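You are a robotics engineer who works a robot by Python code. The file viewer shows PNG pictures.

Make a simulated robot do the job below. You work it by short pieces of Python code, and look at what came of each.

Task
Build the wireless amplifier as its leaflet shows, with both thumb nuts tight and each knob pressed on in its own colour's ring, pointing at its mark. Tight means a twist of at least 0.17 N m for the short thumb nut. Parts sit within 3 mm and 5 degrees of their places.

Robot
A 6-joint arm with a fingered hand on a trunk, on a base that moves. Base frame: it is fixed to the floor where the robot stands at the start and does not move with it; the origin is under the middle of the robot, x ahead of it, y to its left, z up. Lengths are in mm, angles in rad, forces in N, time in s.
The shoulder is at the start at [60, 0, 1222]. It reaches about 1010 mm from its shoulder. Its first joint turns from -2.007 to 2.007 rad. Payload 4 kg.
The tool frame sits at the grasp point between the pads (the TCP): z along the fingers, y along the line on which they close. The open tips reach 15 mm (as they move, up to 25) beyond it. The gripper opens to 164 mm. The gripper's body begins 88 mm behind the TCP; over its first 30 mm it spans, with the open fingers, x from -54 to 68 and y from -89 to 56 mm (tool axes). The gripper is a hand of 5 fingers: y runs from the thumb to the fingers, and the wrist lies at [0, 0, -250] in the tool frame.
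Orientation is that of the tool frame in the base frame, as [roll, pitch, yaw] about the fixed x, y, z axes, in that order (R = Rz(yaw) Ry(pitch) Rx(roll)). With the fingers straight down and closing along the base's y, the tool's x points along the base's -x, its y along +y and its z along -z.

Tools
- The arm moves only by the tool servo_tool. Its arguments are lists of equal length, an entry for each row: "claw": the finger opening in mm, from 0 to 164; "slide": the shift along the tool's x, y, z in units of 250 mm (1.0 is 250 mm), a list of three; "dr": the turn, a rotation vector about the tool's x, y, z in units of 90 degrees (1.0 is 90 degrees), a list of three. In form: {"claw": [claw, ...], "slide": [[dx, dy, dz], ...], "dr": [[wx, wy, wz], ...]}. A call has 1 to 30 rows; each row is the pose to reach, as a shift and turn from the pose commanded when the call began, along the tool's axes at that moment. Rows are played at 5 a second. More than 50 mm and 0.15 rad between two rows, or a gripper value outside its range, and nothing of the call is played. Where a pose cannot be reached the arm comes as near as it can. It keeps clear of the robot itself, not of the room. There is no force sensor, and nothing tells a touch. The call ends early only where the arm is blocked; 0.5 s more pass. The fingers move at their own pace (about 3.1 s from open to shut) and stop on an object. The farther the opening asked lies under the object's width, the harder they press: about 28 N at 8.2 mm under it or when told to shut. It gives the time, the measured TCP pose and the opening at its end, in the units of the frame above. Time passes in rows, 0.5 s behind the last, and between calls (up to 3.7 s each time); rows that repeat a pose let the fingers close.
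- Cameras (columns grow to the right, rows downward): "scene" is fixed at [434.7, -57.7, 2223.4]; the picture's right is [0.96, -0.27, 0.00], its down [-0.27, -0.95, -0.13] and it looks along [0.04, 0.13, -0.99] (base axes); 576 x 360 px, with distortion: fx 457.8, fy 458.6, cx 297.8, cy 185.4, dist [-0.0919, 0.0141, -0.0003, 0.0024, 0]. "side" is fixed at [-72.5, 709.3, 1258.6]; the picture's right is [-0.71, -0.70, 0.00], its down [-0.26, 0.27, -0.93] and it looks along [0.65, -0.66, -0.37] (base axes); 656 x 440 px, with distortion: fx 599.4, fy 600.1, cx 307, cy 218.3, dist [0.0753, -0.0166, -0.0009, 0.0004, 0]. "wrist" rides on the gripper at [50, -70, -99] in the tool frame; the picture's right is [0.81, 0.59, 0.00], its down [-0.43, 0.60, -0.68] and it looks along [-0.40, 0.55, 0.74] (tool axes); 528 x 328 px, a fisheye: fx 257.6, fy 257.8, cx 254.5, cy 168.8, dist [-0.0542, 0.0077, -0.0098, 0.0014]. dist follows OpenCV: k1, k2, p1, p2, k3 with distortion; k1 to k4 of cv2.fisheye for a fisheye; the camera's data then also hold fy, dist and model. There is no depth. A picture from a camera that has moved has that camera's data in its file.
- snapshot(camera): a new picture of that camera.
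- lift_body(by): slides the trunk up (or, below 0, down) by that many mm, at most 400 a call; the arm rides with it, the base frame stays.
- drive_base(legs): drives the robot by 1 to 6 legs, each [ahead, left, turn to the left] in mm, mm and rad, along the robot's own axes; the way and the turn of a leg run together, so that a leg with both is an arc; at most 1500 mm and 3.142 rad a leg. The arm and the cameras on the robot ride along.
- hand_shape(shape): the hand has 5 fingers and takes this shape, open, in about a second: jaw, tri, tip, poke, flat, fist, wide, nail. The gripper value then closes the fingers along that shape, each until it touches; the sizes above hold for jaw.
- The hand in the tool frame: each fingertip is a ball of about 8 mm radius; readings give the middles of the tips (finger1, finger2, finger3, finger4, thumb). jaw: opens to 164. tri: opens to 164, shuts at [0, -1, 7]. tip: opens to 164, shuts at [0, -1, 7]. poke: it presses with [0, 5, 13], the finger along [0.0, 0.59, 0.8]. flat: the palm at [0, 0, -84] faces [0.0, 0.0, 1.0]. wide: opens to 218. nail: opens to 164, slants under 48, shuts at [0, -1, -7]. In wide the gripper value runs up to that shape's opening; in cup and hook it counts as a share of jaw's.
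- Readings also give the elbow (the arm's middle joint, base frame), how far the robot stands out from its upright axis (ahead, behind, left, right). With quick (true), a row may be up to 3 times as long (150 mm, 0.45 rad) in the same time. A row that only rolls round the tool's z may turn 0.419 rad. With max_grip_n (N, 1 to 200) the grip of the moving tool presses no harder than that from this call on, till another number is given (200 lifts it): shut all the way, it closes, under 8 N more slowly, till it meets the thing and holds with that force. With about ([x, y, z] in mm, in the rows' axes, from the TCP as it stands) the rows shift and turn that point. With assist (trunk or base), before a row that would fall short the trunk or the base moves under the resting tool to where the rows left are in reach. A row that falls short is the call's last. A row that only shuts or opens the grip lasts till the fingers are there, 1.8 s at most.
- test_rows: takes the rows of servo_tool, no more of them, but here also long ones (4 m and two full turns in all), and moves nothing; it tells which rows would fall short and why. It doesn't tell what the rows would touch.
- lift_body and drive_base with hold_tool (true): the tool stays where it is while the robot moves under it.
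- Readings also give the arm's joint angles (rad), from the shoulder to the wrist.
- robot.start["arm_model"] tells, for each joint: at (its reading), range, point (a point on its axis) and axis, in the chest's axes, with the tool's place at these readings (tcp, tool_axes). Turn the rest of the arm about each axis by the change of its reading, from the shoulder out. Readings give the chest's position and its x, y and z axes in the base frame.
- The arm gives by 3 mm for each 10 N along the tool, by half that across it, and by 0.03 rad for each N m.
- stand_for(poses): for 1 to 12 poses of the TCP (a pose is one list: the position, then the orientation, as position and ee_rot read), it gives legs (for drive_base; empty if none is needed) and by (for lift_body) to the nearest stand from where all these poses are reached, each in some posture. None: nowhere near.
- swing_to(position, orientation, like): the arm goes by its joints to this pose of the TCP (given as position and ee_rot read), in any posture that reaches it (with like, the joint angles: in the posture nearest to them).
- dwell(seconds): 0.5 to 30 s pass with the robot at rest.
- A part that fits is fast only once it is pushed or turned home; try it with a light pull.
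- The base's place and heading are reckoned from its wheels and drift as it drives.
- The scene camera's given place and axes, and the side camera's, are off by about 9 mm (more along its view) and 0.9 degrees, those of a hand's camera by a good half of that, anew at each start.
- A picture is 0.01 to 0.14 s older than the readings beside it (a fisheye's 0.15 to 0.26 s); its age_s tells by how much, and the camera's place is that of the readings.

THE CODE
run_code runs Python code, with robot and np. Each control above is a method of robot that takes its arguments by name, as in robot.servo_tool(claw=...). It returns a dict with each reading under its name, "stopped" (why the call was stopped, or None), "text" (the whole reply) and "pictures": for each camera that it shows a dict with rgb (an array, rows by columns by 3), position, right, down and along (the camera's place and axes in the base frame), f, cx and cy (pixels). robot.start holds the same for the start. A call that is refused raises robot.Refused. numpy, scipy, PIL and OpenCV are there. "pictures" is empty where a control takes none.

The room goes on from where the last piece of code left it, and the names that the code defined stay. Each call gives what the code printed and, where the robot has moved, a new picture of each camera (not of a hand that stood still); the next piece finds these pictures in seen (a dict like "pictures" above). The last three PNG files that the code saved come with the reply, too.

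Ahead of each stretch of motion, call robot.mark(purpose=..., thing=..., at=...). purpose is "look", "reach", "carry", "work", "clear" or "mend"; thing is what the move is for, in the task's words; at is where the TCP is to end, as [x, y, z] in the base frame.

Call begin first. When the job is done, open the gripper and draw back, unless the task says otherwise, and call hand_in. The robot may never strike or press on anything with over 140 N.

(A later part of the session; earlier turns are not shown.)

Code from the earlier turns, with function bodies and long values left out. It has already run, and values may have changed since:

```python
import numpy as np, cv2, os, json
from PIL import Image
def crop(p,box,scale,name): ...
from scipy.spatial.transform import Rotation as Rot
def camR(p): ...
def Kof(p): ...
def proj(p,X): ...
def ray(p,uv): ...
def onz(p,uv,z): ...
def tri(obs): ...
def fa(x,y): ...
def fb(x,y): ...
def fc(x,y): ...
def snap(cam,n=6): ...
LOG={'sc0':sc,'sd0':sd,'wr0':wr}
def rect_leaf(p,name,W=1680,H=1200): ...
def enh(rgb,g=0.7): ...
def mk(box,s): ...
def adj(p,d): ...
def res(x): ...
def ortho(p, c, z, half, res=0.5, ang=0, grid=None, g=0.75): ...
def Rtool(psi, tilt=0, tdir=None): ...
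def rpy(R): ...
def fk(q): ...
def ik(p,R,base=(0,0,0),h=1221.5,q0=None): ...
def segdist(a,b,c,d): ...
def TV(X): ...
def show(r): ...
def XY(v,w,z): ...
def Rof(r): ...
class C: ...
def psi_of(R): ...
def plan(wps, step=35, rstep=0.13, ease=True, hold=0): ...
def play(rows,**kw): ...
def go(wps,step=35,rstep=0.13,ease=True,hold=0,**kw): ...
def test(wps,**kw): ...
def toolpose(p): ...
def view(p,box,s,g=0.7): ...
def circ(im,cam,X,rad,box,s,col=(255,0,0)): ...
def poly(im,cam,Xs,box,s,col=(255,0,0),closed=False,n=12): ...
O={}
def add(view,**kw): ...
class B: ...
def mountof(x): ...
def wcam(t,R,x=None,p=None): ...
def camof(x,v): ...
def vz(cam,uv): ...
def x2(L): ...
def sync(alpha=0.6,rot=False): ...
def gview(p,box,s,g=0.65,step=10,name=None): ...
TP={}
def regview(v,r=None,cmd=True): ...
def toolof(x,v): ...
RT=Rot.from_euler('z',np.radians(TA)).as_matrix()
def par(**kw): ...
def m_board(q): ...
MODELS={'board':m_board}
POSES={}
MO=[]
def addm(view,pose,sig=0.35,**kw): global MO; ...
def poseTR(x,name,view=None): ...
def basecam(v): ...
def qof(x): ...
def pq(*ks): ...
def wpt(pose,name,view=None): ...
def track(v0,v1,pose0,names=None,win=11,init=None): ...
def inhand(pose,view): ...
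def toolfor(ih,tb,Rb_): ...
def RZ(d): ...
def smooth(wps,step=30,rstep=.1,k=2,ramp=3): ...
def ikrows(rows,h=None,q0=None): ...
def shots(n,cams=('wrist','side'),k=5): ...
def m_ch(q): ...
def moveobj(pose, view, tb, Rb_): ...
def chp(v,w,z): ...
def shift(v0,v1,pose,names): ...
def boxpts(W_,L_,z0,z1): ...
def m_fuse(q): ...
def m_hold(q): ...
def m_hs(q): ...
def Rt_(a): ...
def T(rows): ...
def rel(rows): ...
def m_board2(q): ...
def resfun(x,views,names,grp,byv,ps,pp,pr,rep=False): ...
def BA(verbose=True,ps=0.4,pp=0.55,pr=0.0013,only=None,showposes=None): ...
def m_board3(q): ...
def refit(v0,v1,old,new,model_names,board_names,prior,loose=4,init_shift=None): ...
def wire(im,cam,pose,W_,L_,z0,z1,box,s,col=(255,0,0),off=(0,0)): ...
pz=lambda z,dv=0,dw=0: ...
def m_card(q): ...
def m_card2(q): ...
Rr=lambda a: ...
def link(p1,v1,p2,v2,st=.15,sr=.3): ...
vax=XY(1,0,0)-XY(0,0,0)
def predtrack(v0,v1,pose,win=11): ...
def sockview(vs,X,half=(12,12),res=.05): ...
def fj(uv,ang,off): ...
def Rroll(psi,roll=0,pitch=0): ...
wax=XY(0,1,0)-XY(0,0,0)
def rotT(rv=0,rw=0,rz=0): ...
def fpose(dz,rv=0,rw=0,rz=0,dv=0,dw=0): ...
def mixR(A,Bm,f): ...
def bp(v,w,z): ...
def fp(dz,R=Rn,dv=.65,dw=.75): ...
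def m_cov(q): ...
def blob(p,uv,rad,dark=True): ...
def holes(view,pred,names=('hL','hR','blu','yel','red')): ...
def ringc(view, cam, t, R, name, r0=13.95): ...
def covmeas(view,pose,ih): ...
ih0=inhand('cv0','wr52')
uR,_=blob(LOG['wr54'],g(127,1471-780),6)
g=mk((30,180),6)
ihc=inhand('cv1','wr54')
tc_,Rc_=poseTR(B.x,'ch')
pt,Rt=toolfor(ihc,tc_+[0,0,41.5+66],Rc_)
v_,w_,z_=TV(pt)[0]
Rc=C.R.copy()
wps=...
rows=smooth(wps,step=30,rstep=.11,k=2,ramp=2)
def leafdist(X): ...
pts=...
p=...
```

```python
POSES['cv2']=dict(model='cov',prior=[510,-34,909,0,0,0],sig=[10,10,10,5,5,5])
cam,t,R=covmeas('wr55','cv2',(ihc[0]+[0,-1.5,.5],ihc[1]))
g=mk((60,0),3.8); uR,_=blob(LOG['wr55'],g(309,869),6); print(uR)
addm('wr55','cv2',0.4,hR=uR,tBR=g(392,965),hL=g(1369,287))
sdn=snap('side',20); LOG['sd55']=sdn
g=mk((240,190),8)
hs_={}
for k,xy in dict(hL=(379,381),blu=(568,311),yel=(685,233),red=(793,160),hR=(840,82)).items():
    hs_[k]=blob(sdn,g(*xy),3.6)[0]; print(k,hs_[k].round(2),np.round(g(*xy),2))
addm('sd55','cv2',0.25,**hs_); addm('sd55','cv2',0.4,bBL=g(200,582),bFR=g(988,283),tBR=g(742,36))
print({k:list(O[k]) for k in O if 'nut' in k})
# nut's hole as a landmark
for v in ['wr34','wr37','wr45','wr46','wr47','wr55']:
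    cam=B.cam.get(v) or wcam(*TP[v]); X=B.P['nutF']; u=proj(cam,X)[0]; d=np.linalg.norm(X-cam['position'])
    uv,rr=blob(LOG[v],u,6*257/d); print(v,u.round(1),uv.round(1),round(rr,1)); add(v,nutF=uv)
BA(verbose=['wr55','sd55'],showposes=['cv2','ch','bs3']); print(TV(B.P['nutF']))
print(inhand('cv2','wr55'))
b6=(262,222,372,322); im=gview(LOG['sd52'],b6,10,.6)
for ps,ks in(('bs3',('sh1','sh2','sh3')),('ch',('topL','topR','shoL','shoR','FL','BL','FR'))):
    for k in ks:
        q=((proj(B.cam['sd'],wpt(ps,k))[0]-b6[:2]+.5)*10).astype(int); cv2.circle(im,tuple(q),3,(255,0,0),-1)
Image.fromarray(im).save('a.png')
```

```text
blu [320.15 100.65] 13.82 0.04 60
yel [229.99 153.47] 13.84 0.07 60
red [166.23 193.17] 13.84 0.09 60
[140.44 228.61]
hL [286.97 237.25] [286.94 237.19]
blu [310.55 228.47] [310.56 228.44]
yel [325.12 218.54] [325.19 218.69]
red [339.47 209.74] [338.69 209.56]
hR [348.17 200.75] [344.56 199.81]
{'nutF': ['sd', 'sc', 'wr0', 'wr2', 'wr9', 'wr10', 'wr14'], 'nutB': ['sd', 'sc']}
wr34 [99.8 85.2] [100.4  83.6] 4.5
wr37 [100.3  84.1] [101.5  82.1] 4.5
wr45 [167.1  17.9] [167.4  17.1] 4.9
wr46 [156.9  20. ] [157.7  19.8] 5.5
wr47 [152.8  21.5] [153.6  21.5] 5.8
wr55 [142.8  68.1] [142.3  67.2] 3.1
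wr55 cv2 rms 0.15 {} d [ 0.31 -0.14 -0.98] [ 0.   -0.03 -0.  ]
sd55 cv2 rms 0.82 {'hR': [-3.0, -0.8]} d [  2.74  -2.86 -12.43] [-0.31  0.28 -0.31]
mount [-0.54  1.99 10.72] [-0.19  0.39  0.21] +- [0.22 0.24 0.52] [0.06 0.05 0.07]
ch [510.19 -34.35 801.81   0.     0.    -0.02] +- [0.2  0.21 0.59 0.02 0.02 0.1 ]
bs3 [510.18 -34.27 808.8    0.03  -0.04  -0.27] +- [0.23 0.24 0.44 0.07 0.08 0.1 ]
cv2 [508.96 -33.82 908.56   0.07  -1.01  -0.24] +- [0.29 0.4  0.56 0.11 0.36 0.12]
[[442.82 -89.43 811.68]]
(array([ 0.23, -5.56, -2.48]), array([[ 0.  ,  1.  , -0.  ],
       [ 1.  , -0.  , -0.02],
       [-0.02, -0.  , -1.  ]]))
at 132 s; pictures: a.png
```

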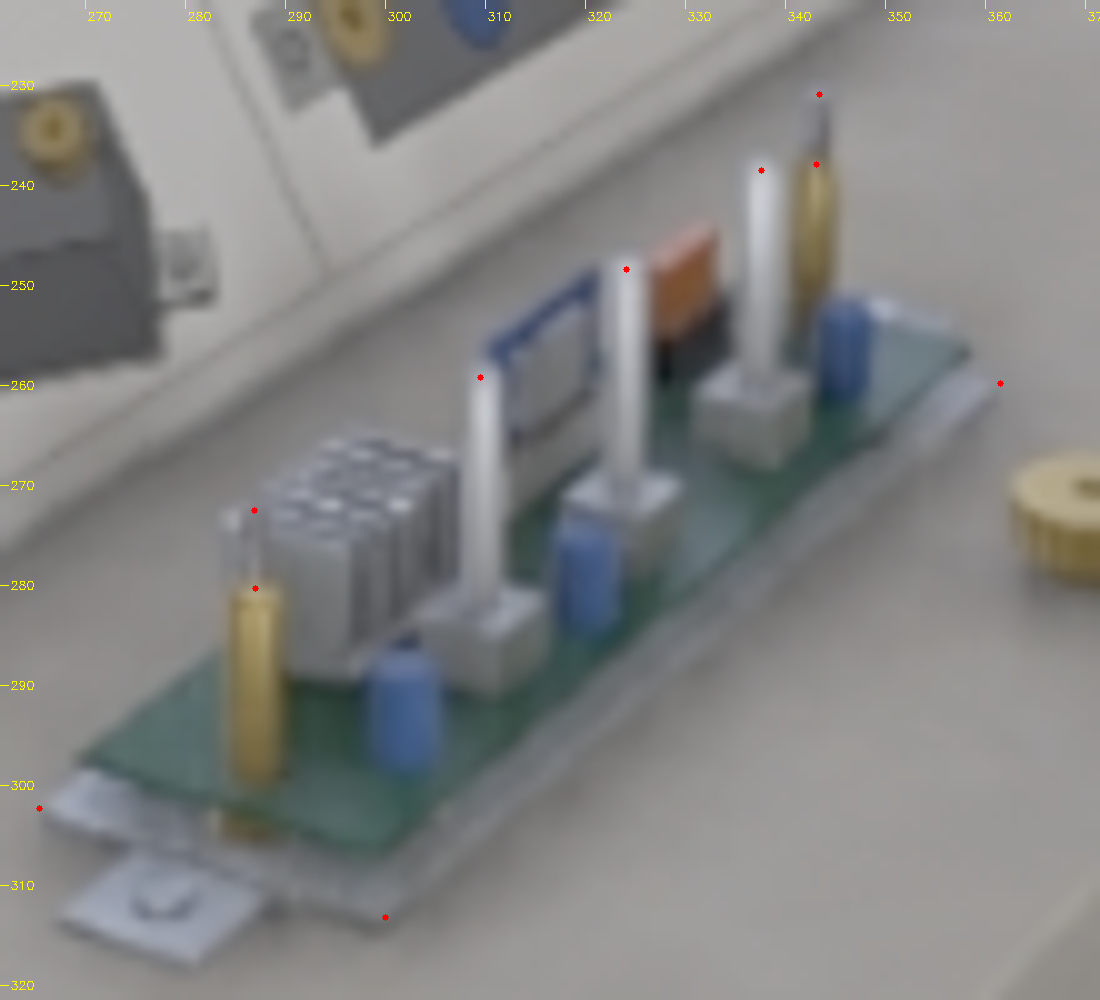

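```python
addm('sd55','cv2',0.3,red=g(793,160),hR=g(840,82))
BA(verbose=['wr55','sd55'],showposes=['cv2','ch','bs3'])
Rtg=RT@Rot.from_euler('z',-0.1,degrees=True).as_matrix()
pn,Rn=moveobj('cv2','wr55',XY(510.2,-34.3,863.5),Rtg); print(TV(pn),psi_of(Rn),TV(Rn[:,2]))
rows=[(pn+[0,0,d],Rn,0) for d in (38,27,16,7,0)]
robot.mark(purpose='carry',thing='cover',at=list(pn))
play(rows)
shots(56,k=8)
POSES['cv3']=dict(model='cov',prior=[510,-34,864,0,0,0],sig=[10,10,10,5,5,5])
ih2=inhand('cv2','wr55'); covmeas('wr56','cv3',ih2)
Image.fromarray(gview(LOG['sd56'],(240,190,390,330),8,.7,10)).save('b.png')
Image.fromarray(gview(LOG['wr56'],(60,0,480,260),3.8,.6,20)).save('a.png')
```

```text
wr55 cv2 rms 0.15 {} d [ 0.46  0.09 -0.79] [-0.02 -0.02  0.05]
sd55 cv2 rms 0.18 {} d [  2.64  -2.87 -12.14] [-0.29  0.28 -0.31]
mount [-0.55  2.02 10.69] [-0.19  0.38  0.19] +- [0.22 0.24 0.52] [0.06 0.05 0.07]
ch [510.15 -34.35 801.82   0.     0.    -0.02] +- [0.2  0.21 0.59 0.02 0.02 0.1 ]
bs3 [510.19 -34.29 808.8    0.03  -0.03  -0.25] +- [0.23 0.24 0.44 0.07 0.08 0.1 ]
cv2 [509.18 -33.61 908.8    0.04  -0.89  -0.11] +- [0.29 0.39 0.56 0.11 0.36 0.11]
[[515.6  -35.38 861.11]] 13.562233986233098 [[-0.02 -0.01 -1.  ]]
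t 133.3 cmd [515.6  -35.38 861.11] psi 13.6 | err [-0.61  1.4   0.79] rot [-0.2   0.04  0.02] w 61.1 q [-0.325, 1.033, 0.0, 2.292, 0.033, -0.168, 0.054] chest z 1369.0
blu [320.01 100.53] 13.74 0.04 60
yel [229.82 153.32] 13.72 0.04 60
red [166.09 192.99] 13.73 0.05 60
at 133 s; pictures: scene, wrist, side, b.png, a.png
```

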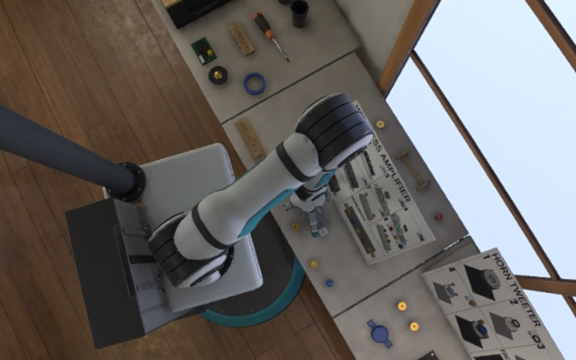

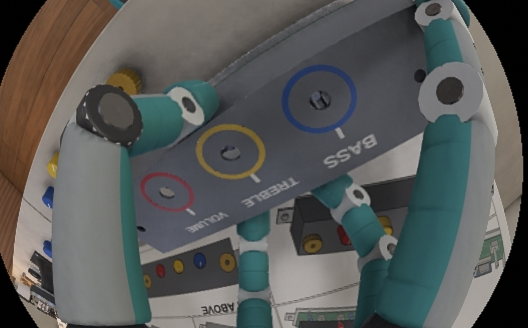

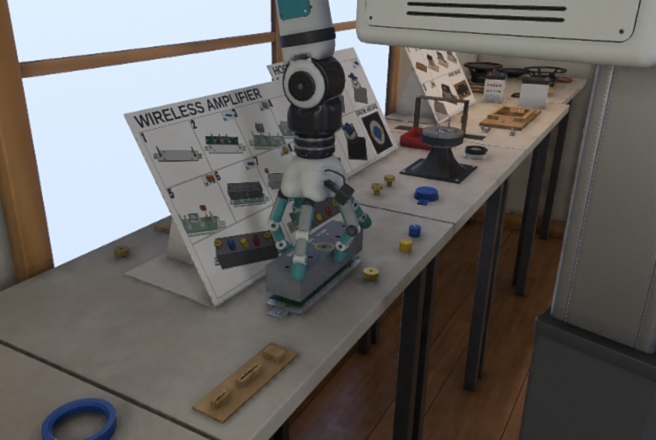

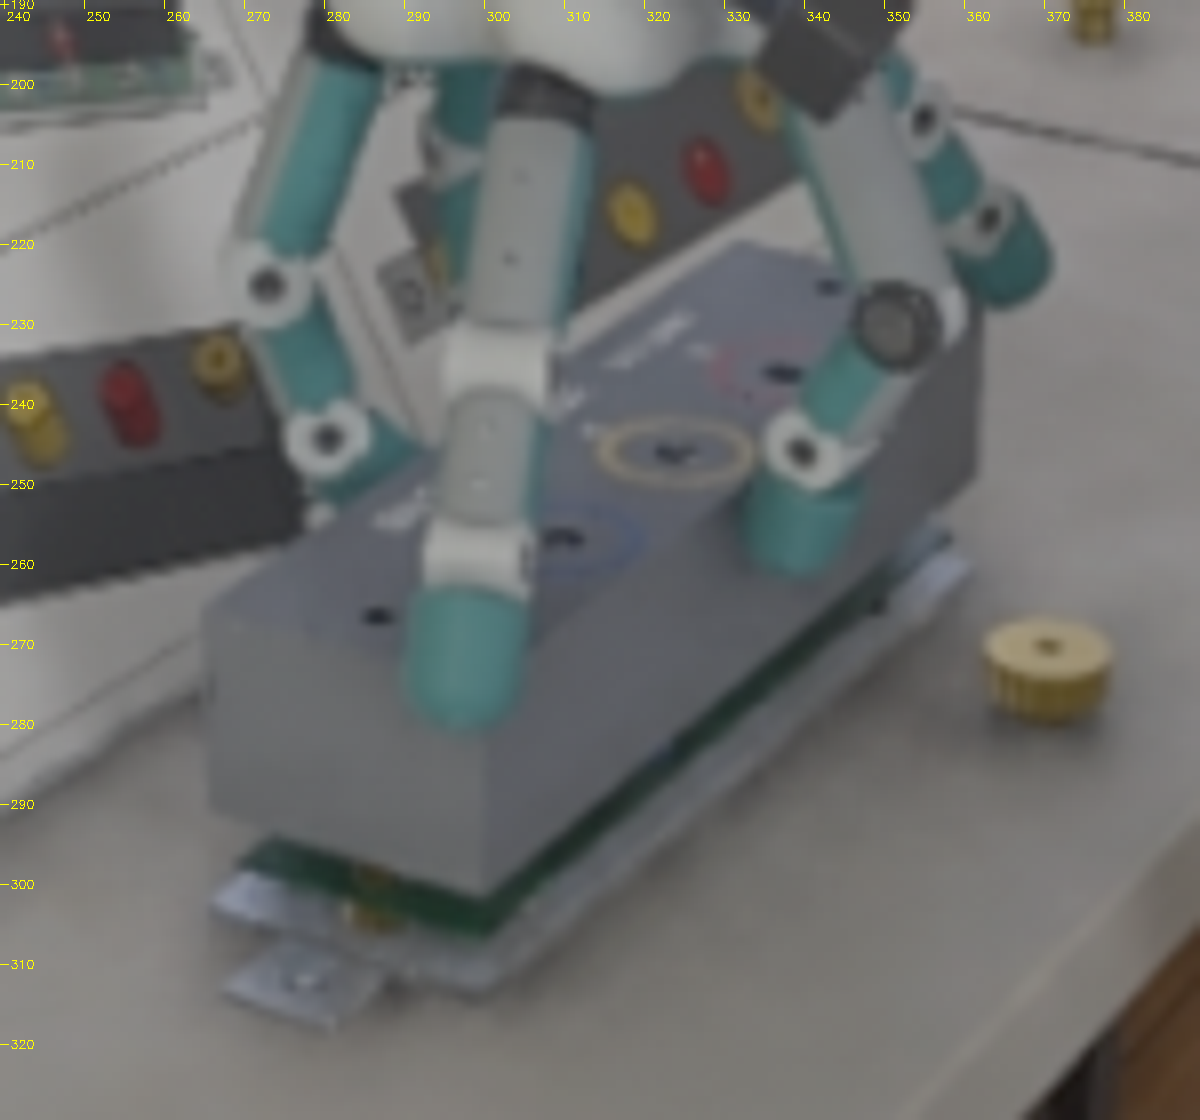

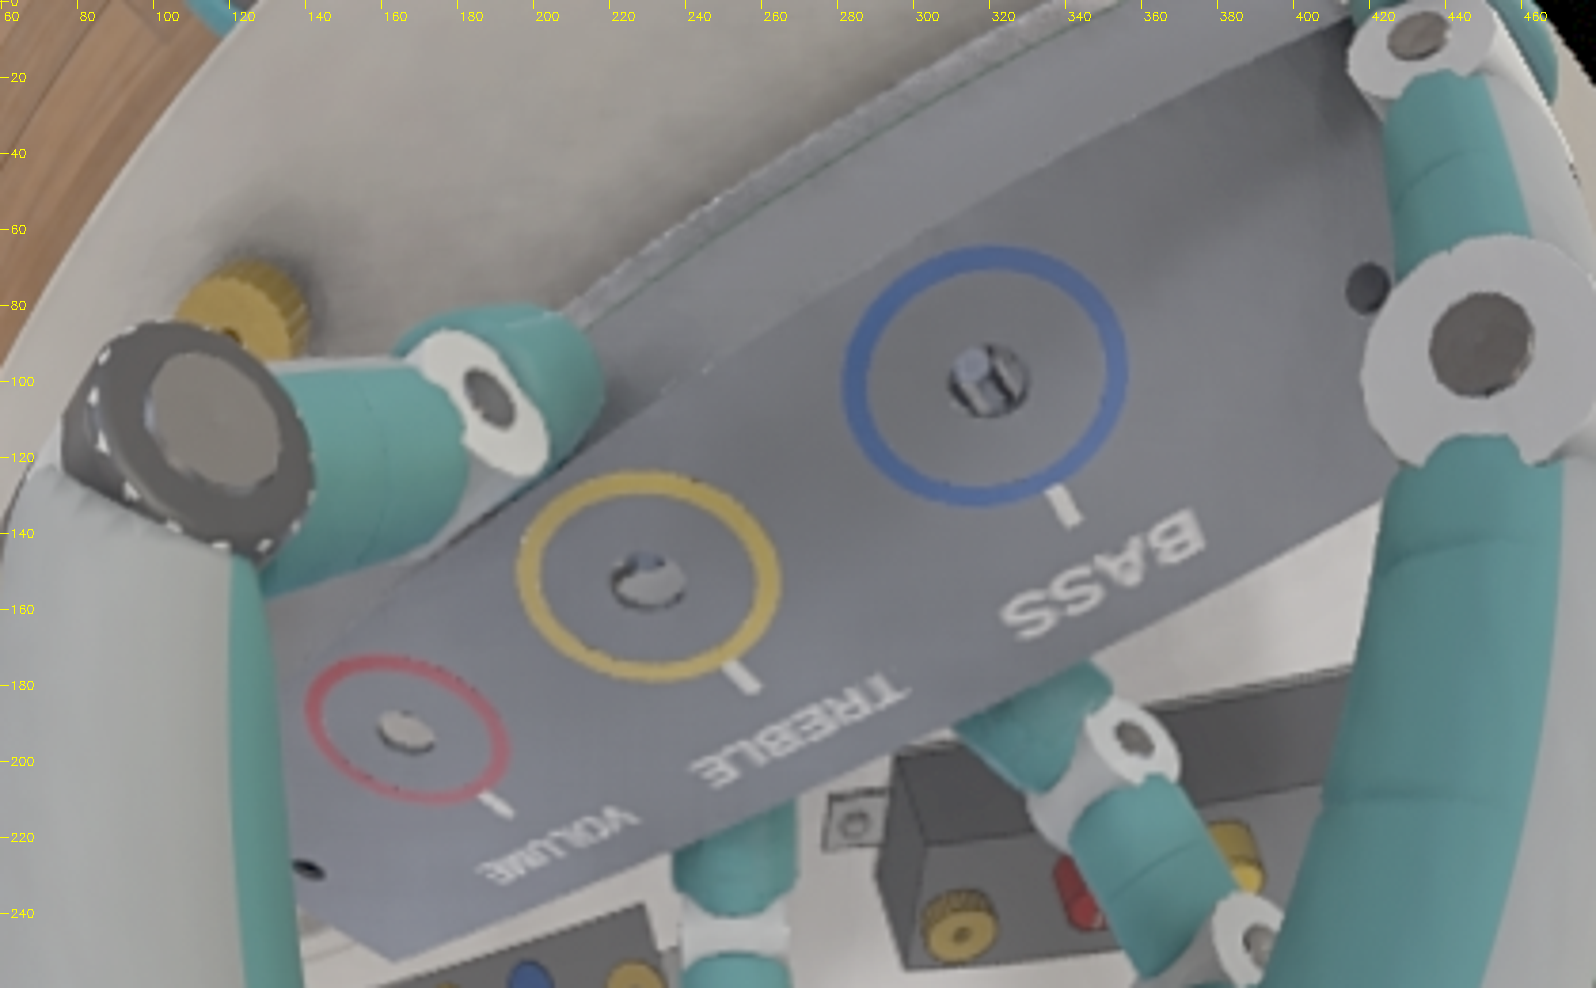

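```python
g=mk((240,190),8)
addm('sd56','cv3',0.3,hL=g(377,616),blu=g(562,539),yel=g(675,453),red=g(784,373),hR=g(829,287)); addm('sd56','cv3',0.4,bBL=g(209,806),bFL=g(485,893),bFR=g(978,479),tBR=g(738,239))
addm('wr56','cv3',0.4,**{m[2]:m[3]+[-.13,-.14] for m in MO if m[0]=='wr55' and m[2] in('hR','hL','tBR')})
link('cv2','wr55','cv3','wr56',.2,.2)
BA(verbose=['wr56','sd56'],showposes=['cv3','ch','bs3'])
cam=B.cam['wr56']; ims=[]
for k,s_ in(('blu','sh1'),('yel','sh2')):
    u=proj(cam,wpt('cv3',k))[0].round().astype(int); bb=(u[0]-18,u[1]-18,u[0]+18,u[1]+18); im=gview(LOG['wr56'],bb,20,.5,5)
    an=np.radians(np.arange(0,360,15)); c=wpt('bs3',s_)
    poly(im,cam,[c+[2.3*np.cos(a),2.3*np.sin(a),0] for a in an],bb,20,(255,0,0),True,2)
    poly(im,cam,[c+[3*np.cos(a),3*np.sin(a),-1] for a in an],bb,20,(255,255,0),True,2)
    c=wpt('cv3',k); poly(im,cam,[c+[4.1*np.cos(a),4.1*np.sin(a),0] for a in an],bb,20,(0,255,0),True,2)
    ims.append(im); print(k,TV(wpt('cv3',k)-wpt('bs3',s_)))
Image.fromarray(np.hstack(ims)).save('a.png')
```

```text
wr56 cv3 rms 0.15 {} d [ 0.11  0.35 -0.85] [0.02 0.   0.01]
sd56 cv3 rms 0.21 {} d [  2.68  -2.77 -12.22] [-0.31  0.28 -0.32]
mount [-0.57  2.07 10.76] [-0.18  0.39  0.18] +- [0.21 0.23 0.52] [0.06 0.04 0.07]
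ch [510.15 -34.38 801.87   0.     0.    -0.02] +- [0.2  0.21 0.59 0.02 0.02 0.1 ]
bs3 [510.17 -34.31 808.8    0.03  -0.03  -0.24] +- [0.23 0.24 0.44 0.07 0.08 0.1 ]
cv3 [509.91 -33.91 863.12  -0.21  -0.13  -0.05] +- [0.34 0.5  0.58 0.11 0.28 0.11]
blu [[-0.38  0.38  4.17]]
yel [[-0.24  0.38  4.35]]
at 133 s; pictures: a.png
```

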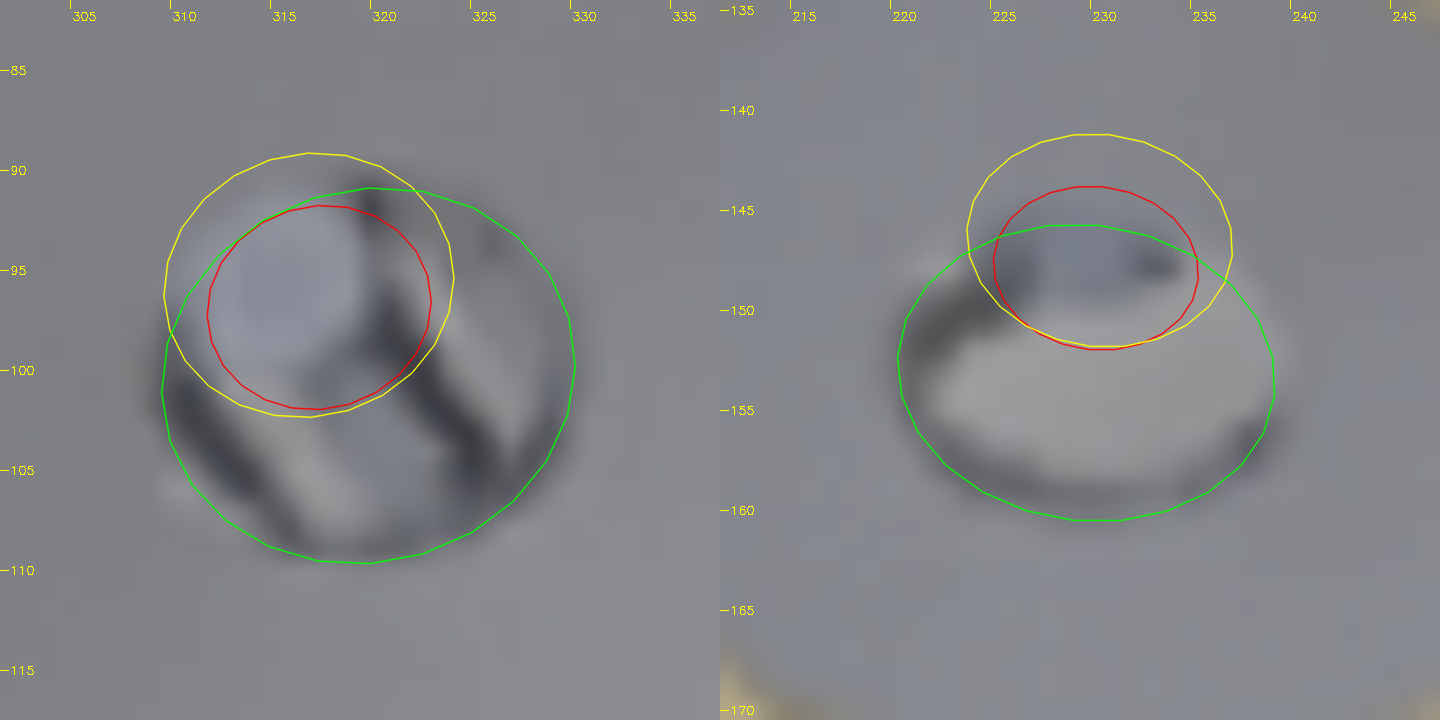

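```python
for dz in (3,4.3,5.5):
    for k,uv in (('blu',(314.7,94.9)),('yel',(229.6,145.6))):
        c=wpt('cv3',k); X=onz(cam,uv,c[2]-dz)[0]; print(dz,k,'hole-shaft',TV(c-X)[0].round(2))
# board edge seen in the wrist picture
bb=(200,0,360,100); im=gview(LOG['wr56'],bb,9,.5,10)
poly(im,cam,[wpt('bs3','FL'),wpt('bs3','FR')],bb,9,(255,0,0),False,40); poly(im,cam,[wpt('ch','FL'),wpt('ch','FR')],bb,9,(255,255,0),False,40); poly(im,cam,[wpt('cv3','bFL'),wpt('cv3','bFR')],bb,9,(0,255,255),False,40)
Image.fromarray(im).save('a.png')
```

```text
3 blu hole-shaft [1.64 0.8  3.  ]
3 yel hole-shaft [ 1.67 -0.95  3.  ]
4.3 blu hole-shaft [0.96 0.9  4.3 ]
4.3 yel hole-shaft [ 0.99 -0.24  4.3 ]
5.5 blu hole-shaft [0.32 0.99 5.5 ]
5.5 yel hole-shaft [0.35 0.42 5.5 ]
at 133 s; pictures: a.png
```

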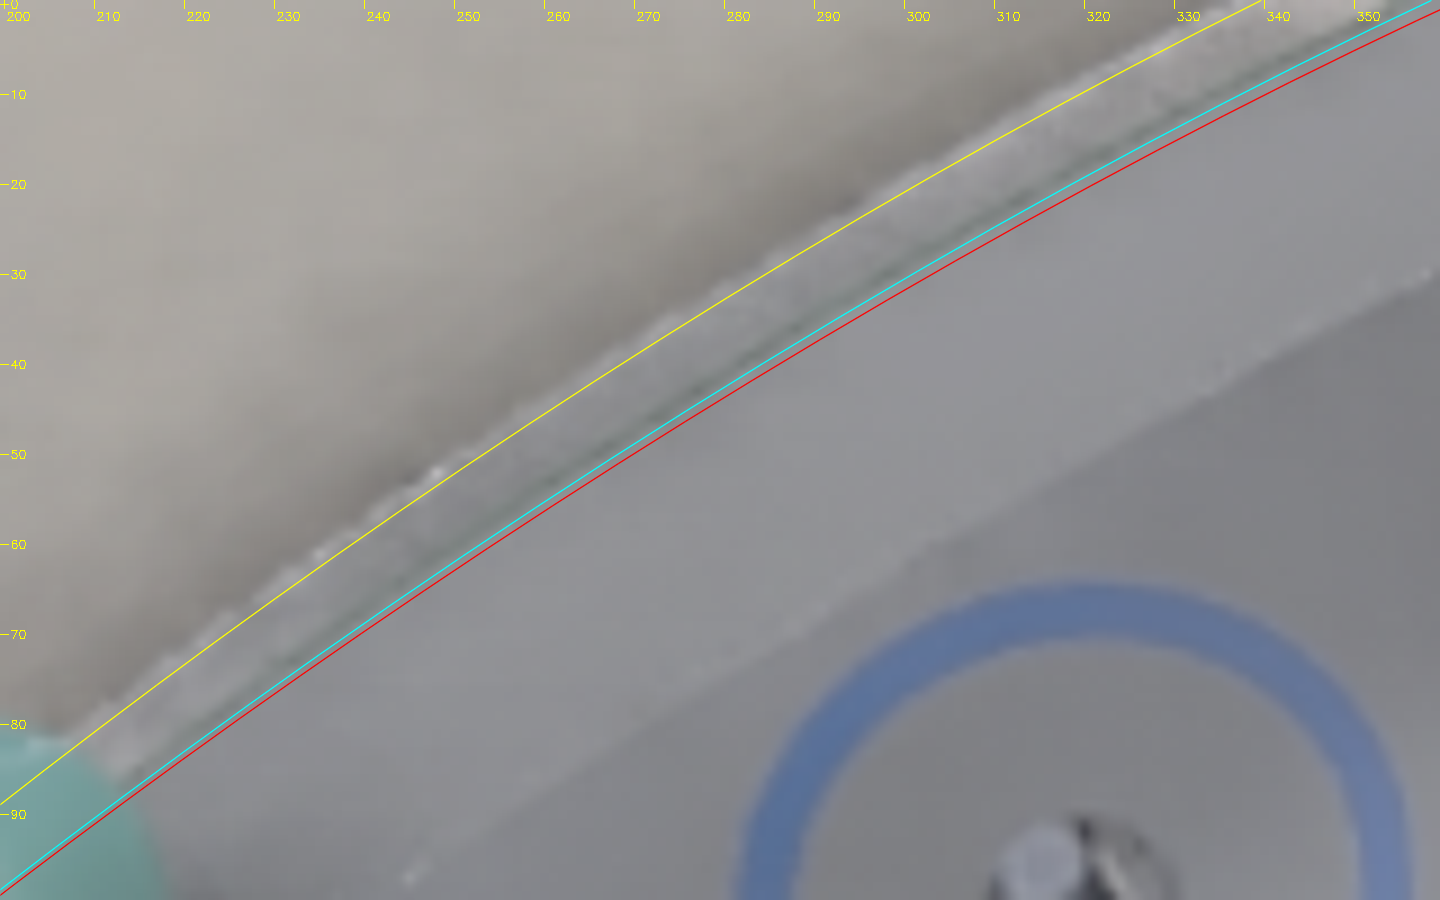

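```python
p=C.p+vax*-.4+wax*-.5; Rn=rotT(.2,0,0)@C.R
robot.mark(purpose='carry',thing='cover',at=list(p+[0,0,-21]))
play([(p+[0,0,-d],Rn,0) for d in (1,4,8)])
shots(57,k=6)
Image.fromarray(np.vstack([gview(LOG['wr56'],(120,50,440,240),4,.6,20),gview(LOG['wr57'],(120,50,440,240),4,.6,20)])).save('a.png')
```

```text
t 134.1 cmd [515.2  -35.88 853.11] psi 13.6 | err [0.3  0.64 1.19] rot [-0.06 -0.13 -0.09] w 61.1 q [-0.314, 1.059, 0.0, 2.278, -0.005, -0.182, 0.082] chest z 1368.9
at 134 s; pictures: scene, wrist, side, a.png
```

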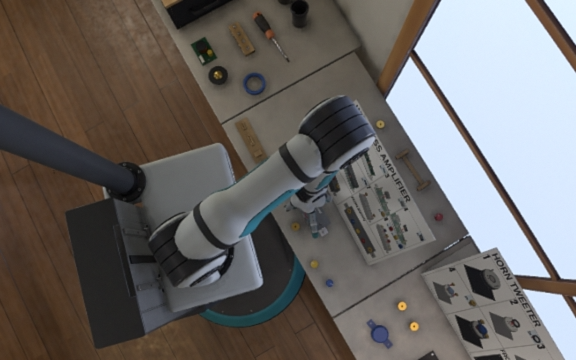

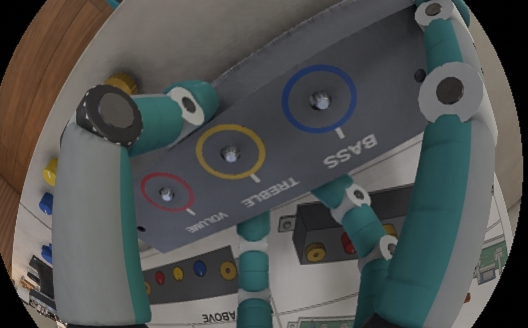

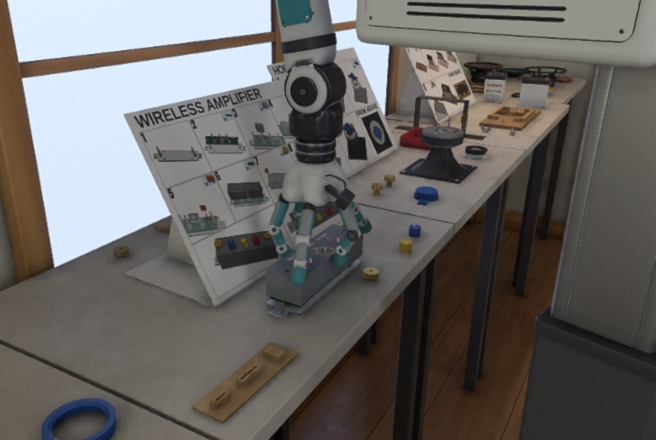

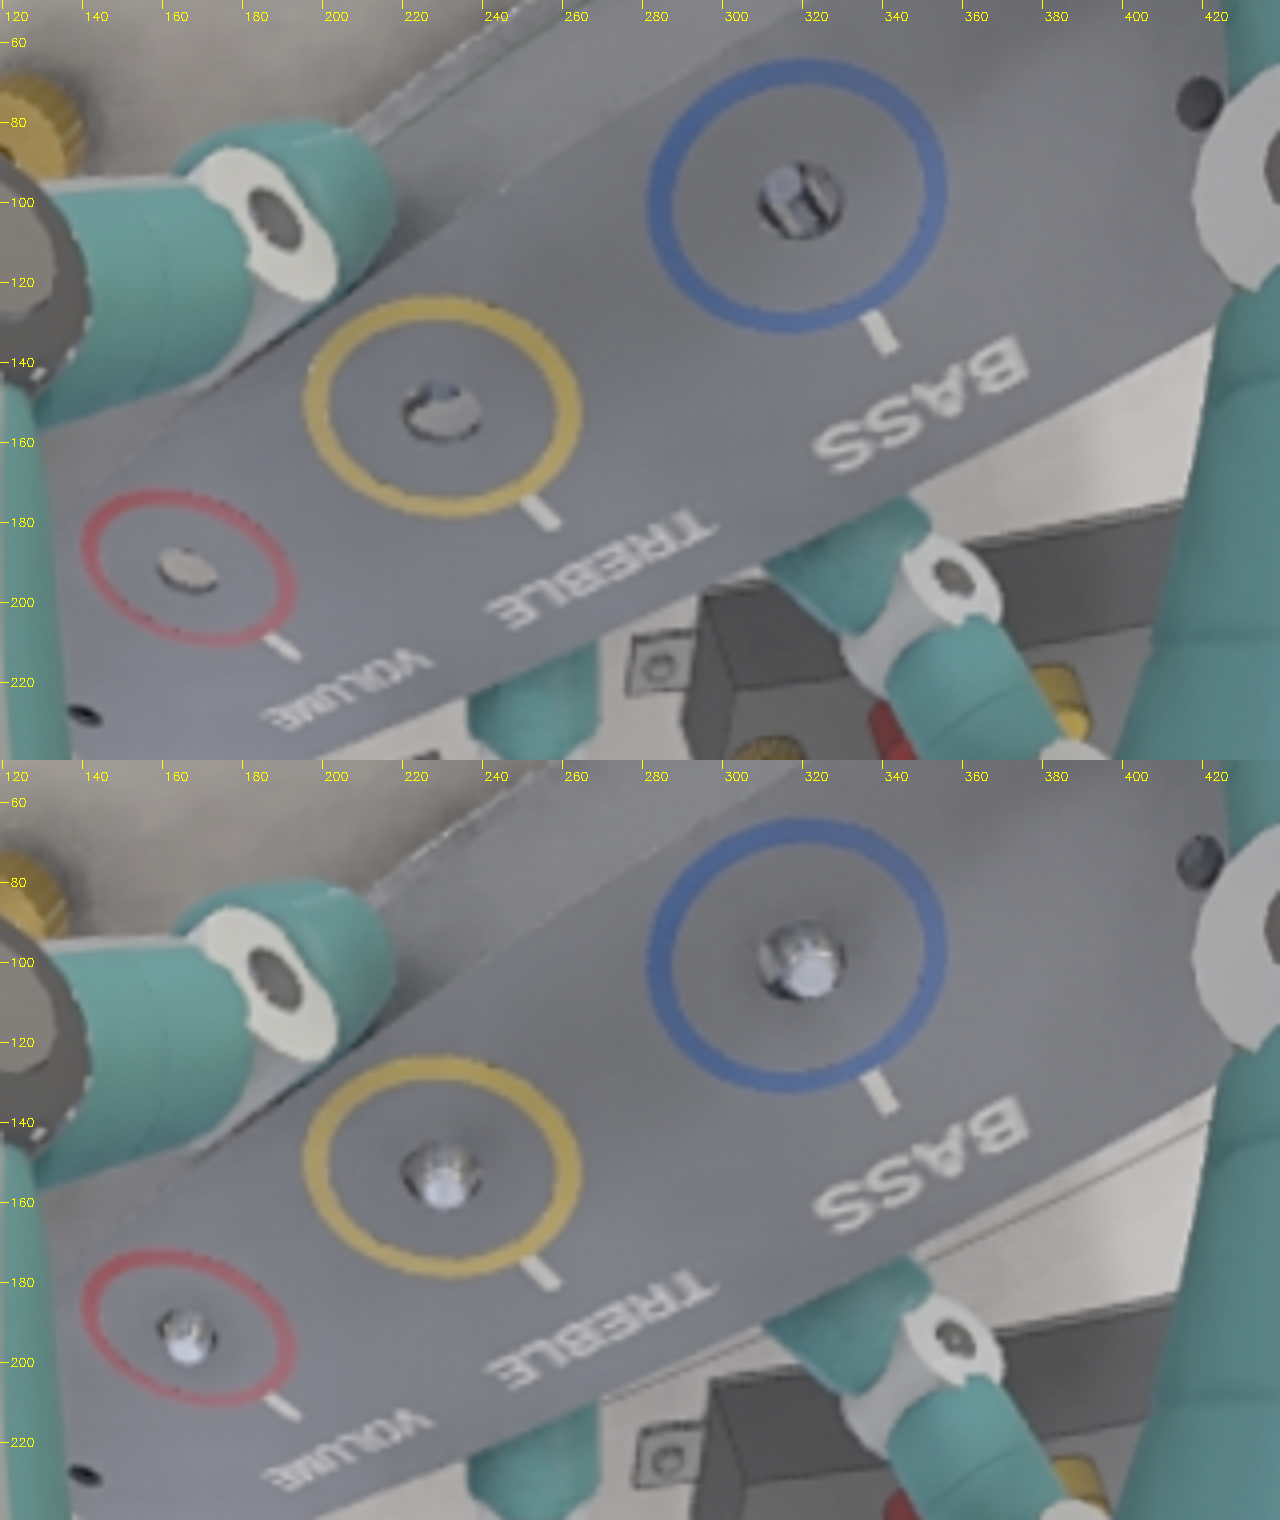

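```python
p=C.p.copy()
play([(p+[0,0,-d],C.R,0) for d in (3,7,11,14)])
shots(58,k=8)
Image.fromarray(gview(LOG['wr58'],(120,0,440,250),4.5,.6,20)).save('a.png')
Image.fromarray(gview(LOG['sd58'],(240,200,390,330),8,.7,10)).save('b.png')
```

```text
t 135.1 cmd [515.2  -35.88 839.11] psi 13.6 | err [ 0.14 -0.45  2.19] rot [-0.06 -0.13 -0.09] w 61.4 q [-0.318, 1.096, 0.0, 2.251, 0.0, -0.194, 0.079] chest z 1369.1
at 135 s; pictures: scene, wrist, side, a.png, b.png
```

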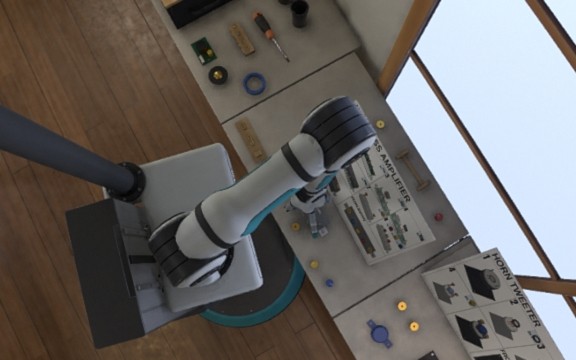

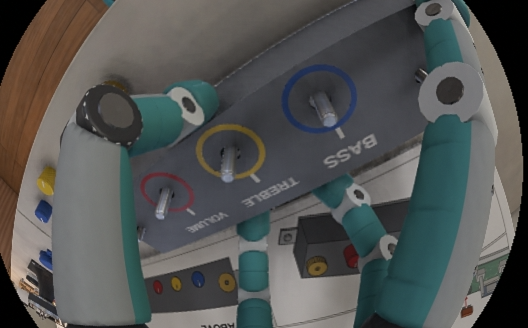

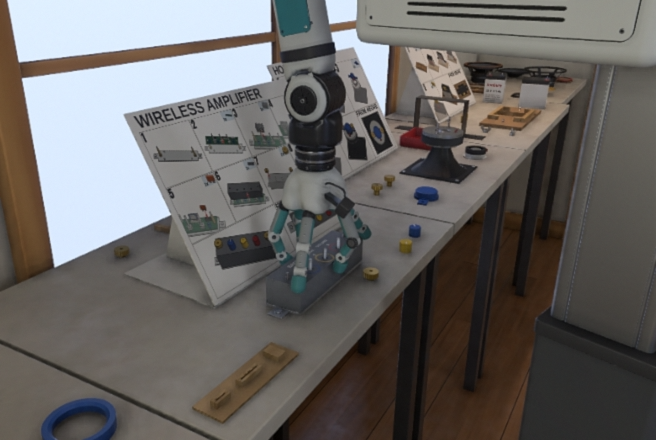

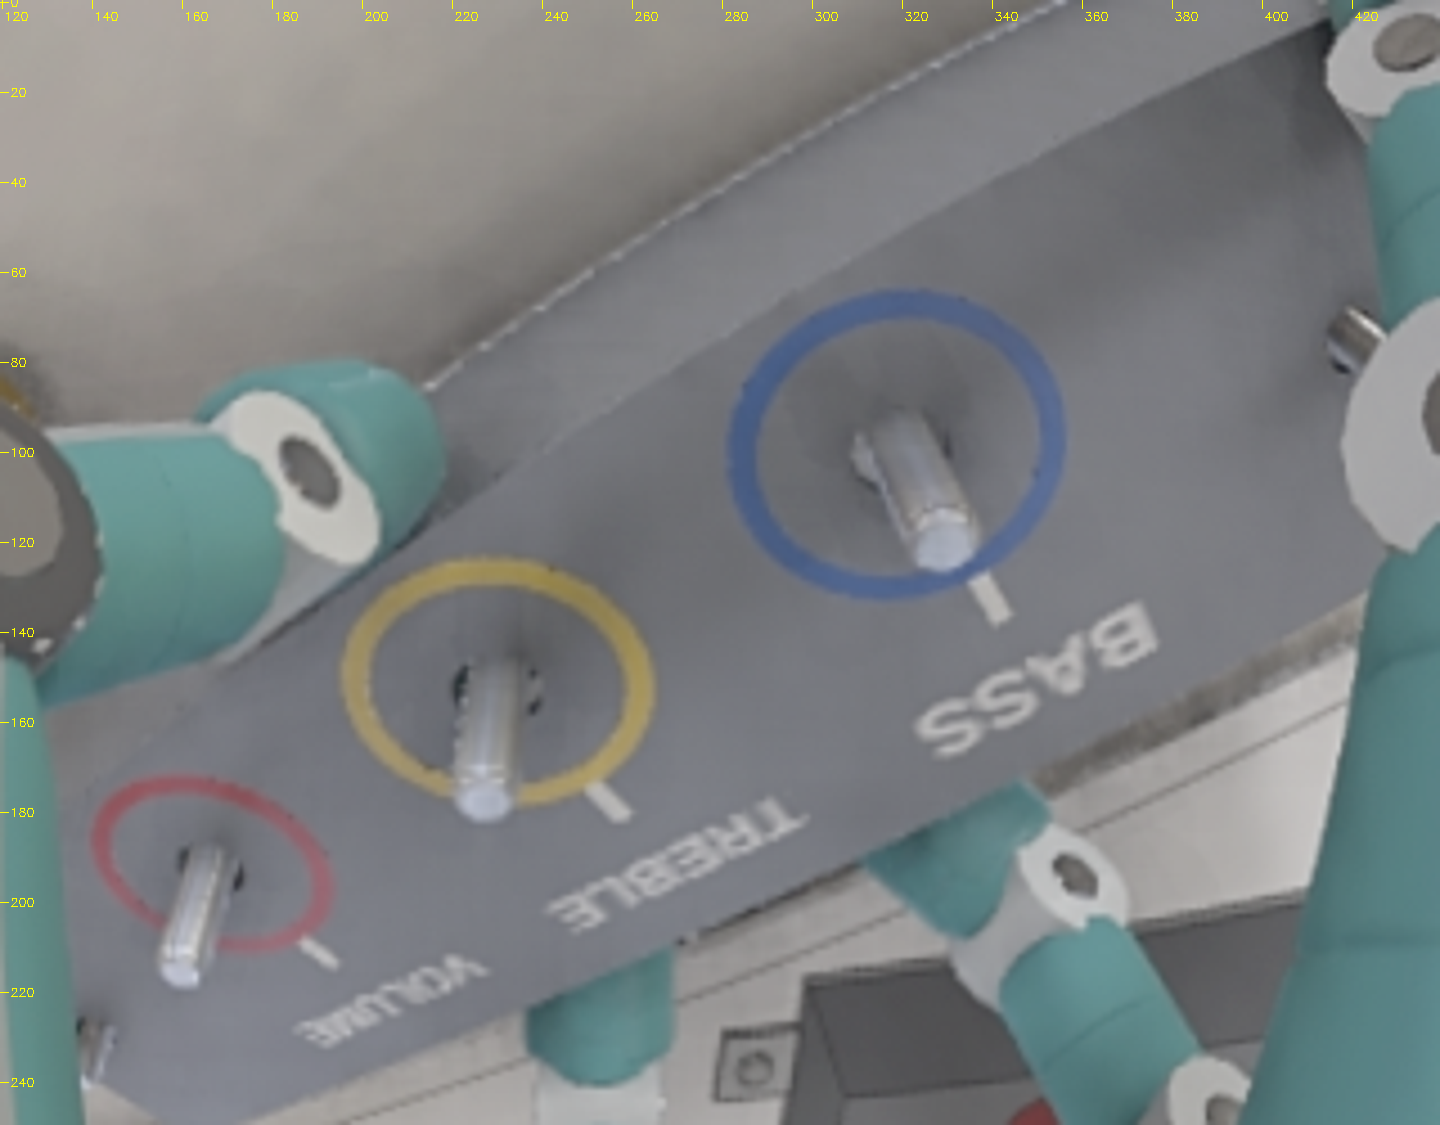

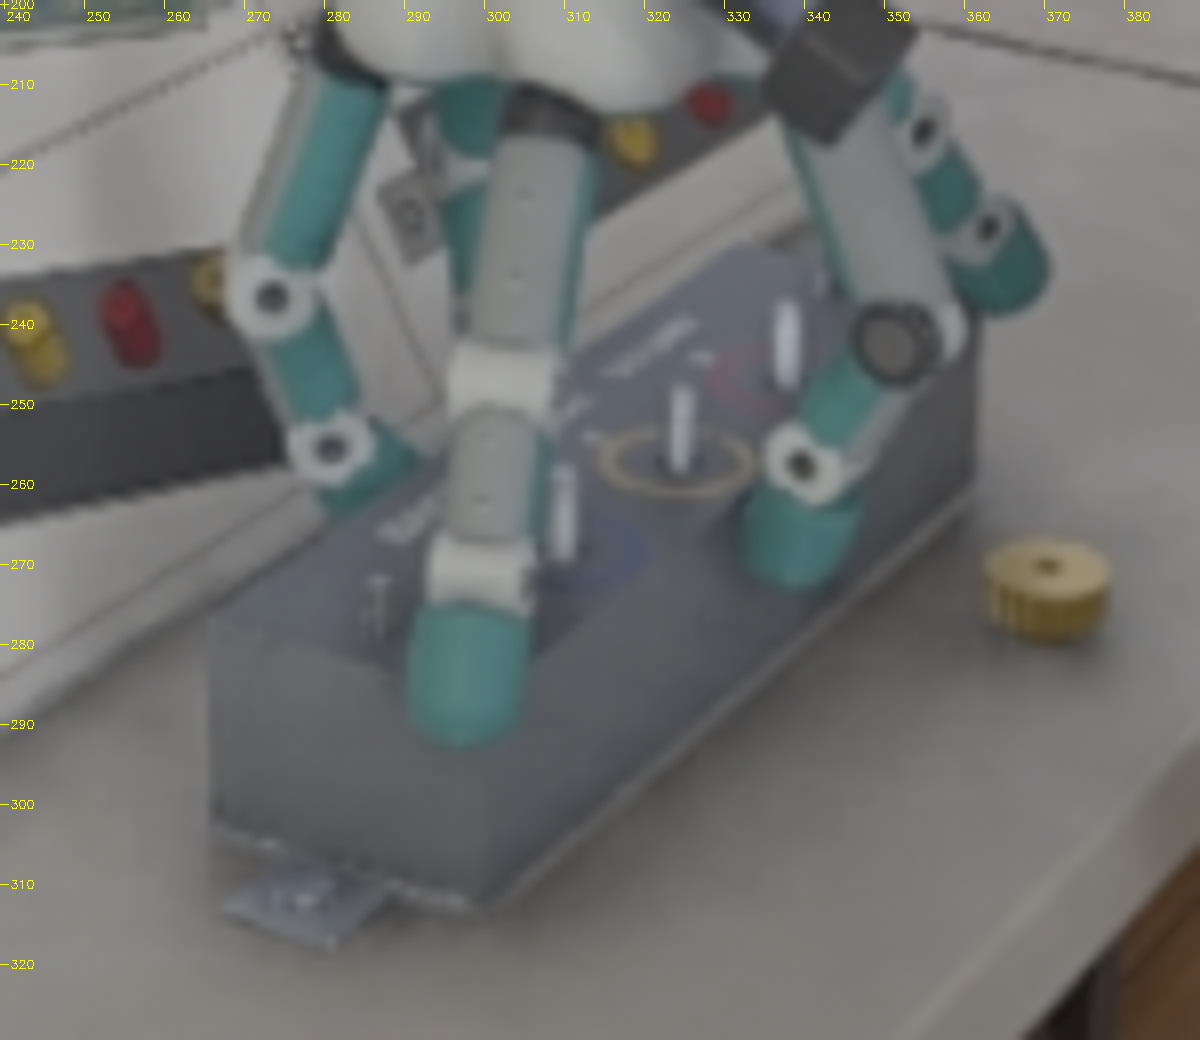

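```python
p=C.p.copy(); v0,w0,z0=TV(p)[0]
robot.mark(purpose='clear',thing='cover',at=list(XY(505,w0+12,890)))
rows=[(p+[0,0,1],C.R,82)]*3+[(p+[0,0,9],C.R,84),(p+[0,0,26],C.R,90),(XY(v0-3,w0+3,882),C.R,100),(XY(505,w0+12,890),C.R,110)]
play(rows)
shots(59,k=8)
r=robot.hand_shape(shape='jaw'); C.w=164; C.last=r; print(r['t'],r['fingertips'])
shots(60,('wrist','side','scene'),k=10)
Image.fromarray(gview(LOG['wr60'],(0,0,528,328),3,.6,20)).save('a.png')
Image.fromarray(gview(LOG['sd60'],(90,190,240,320),8,.7,10)).save('b.png')
Image.fromarray(gview(LOG['sc60'],(340,90,460,240),7,.7,10)).save('c.png')
print(TV(B.P['nutB']),O['nutB'])
```

```text
t 137.0 cmd [505.   -23.88 890.  ] psi 13.6 | err [ 0.47 -0.15  1.1 ] rot [-0.06 -0.01 -0.15] w 99.5 q [-0.358, 0.939, 0.0, 2.37, -0.012, -0.154, 0.134] chest z 1368.9
138.0 [[87.2, -27.4, 6.1], [52.5, 71.2, 7.5], [-53.9, 73.2, 7.3], [-87.1, -28.7, 6.0], [0.3, -90.3, 6.7]]
[[842.55  55.25 812.29]] {'sd': array([121.2, 248.2]), 'sc': array([380. , 123.8])}
at 138 s; pictures: scene, wrist, side, a.png, b.png, c.png
```

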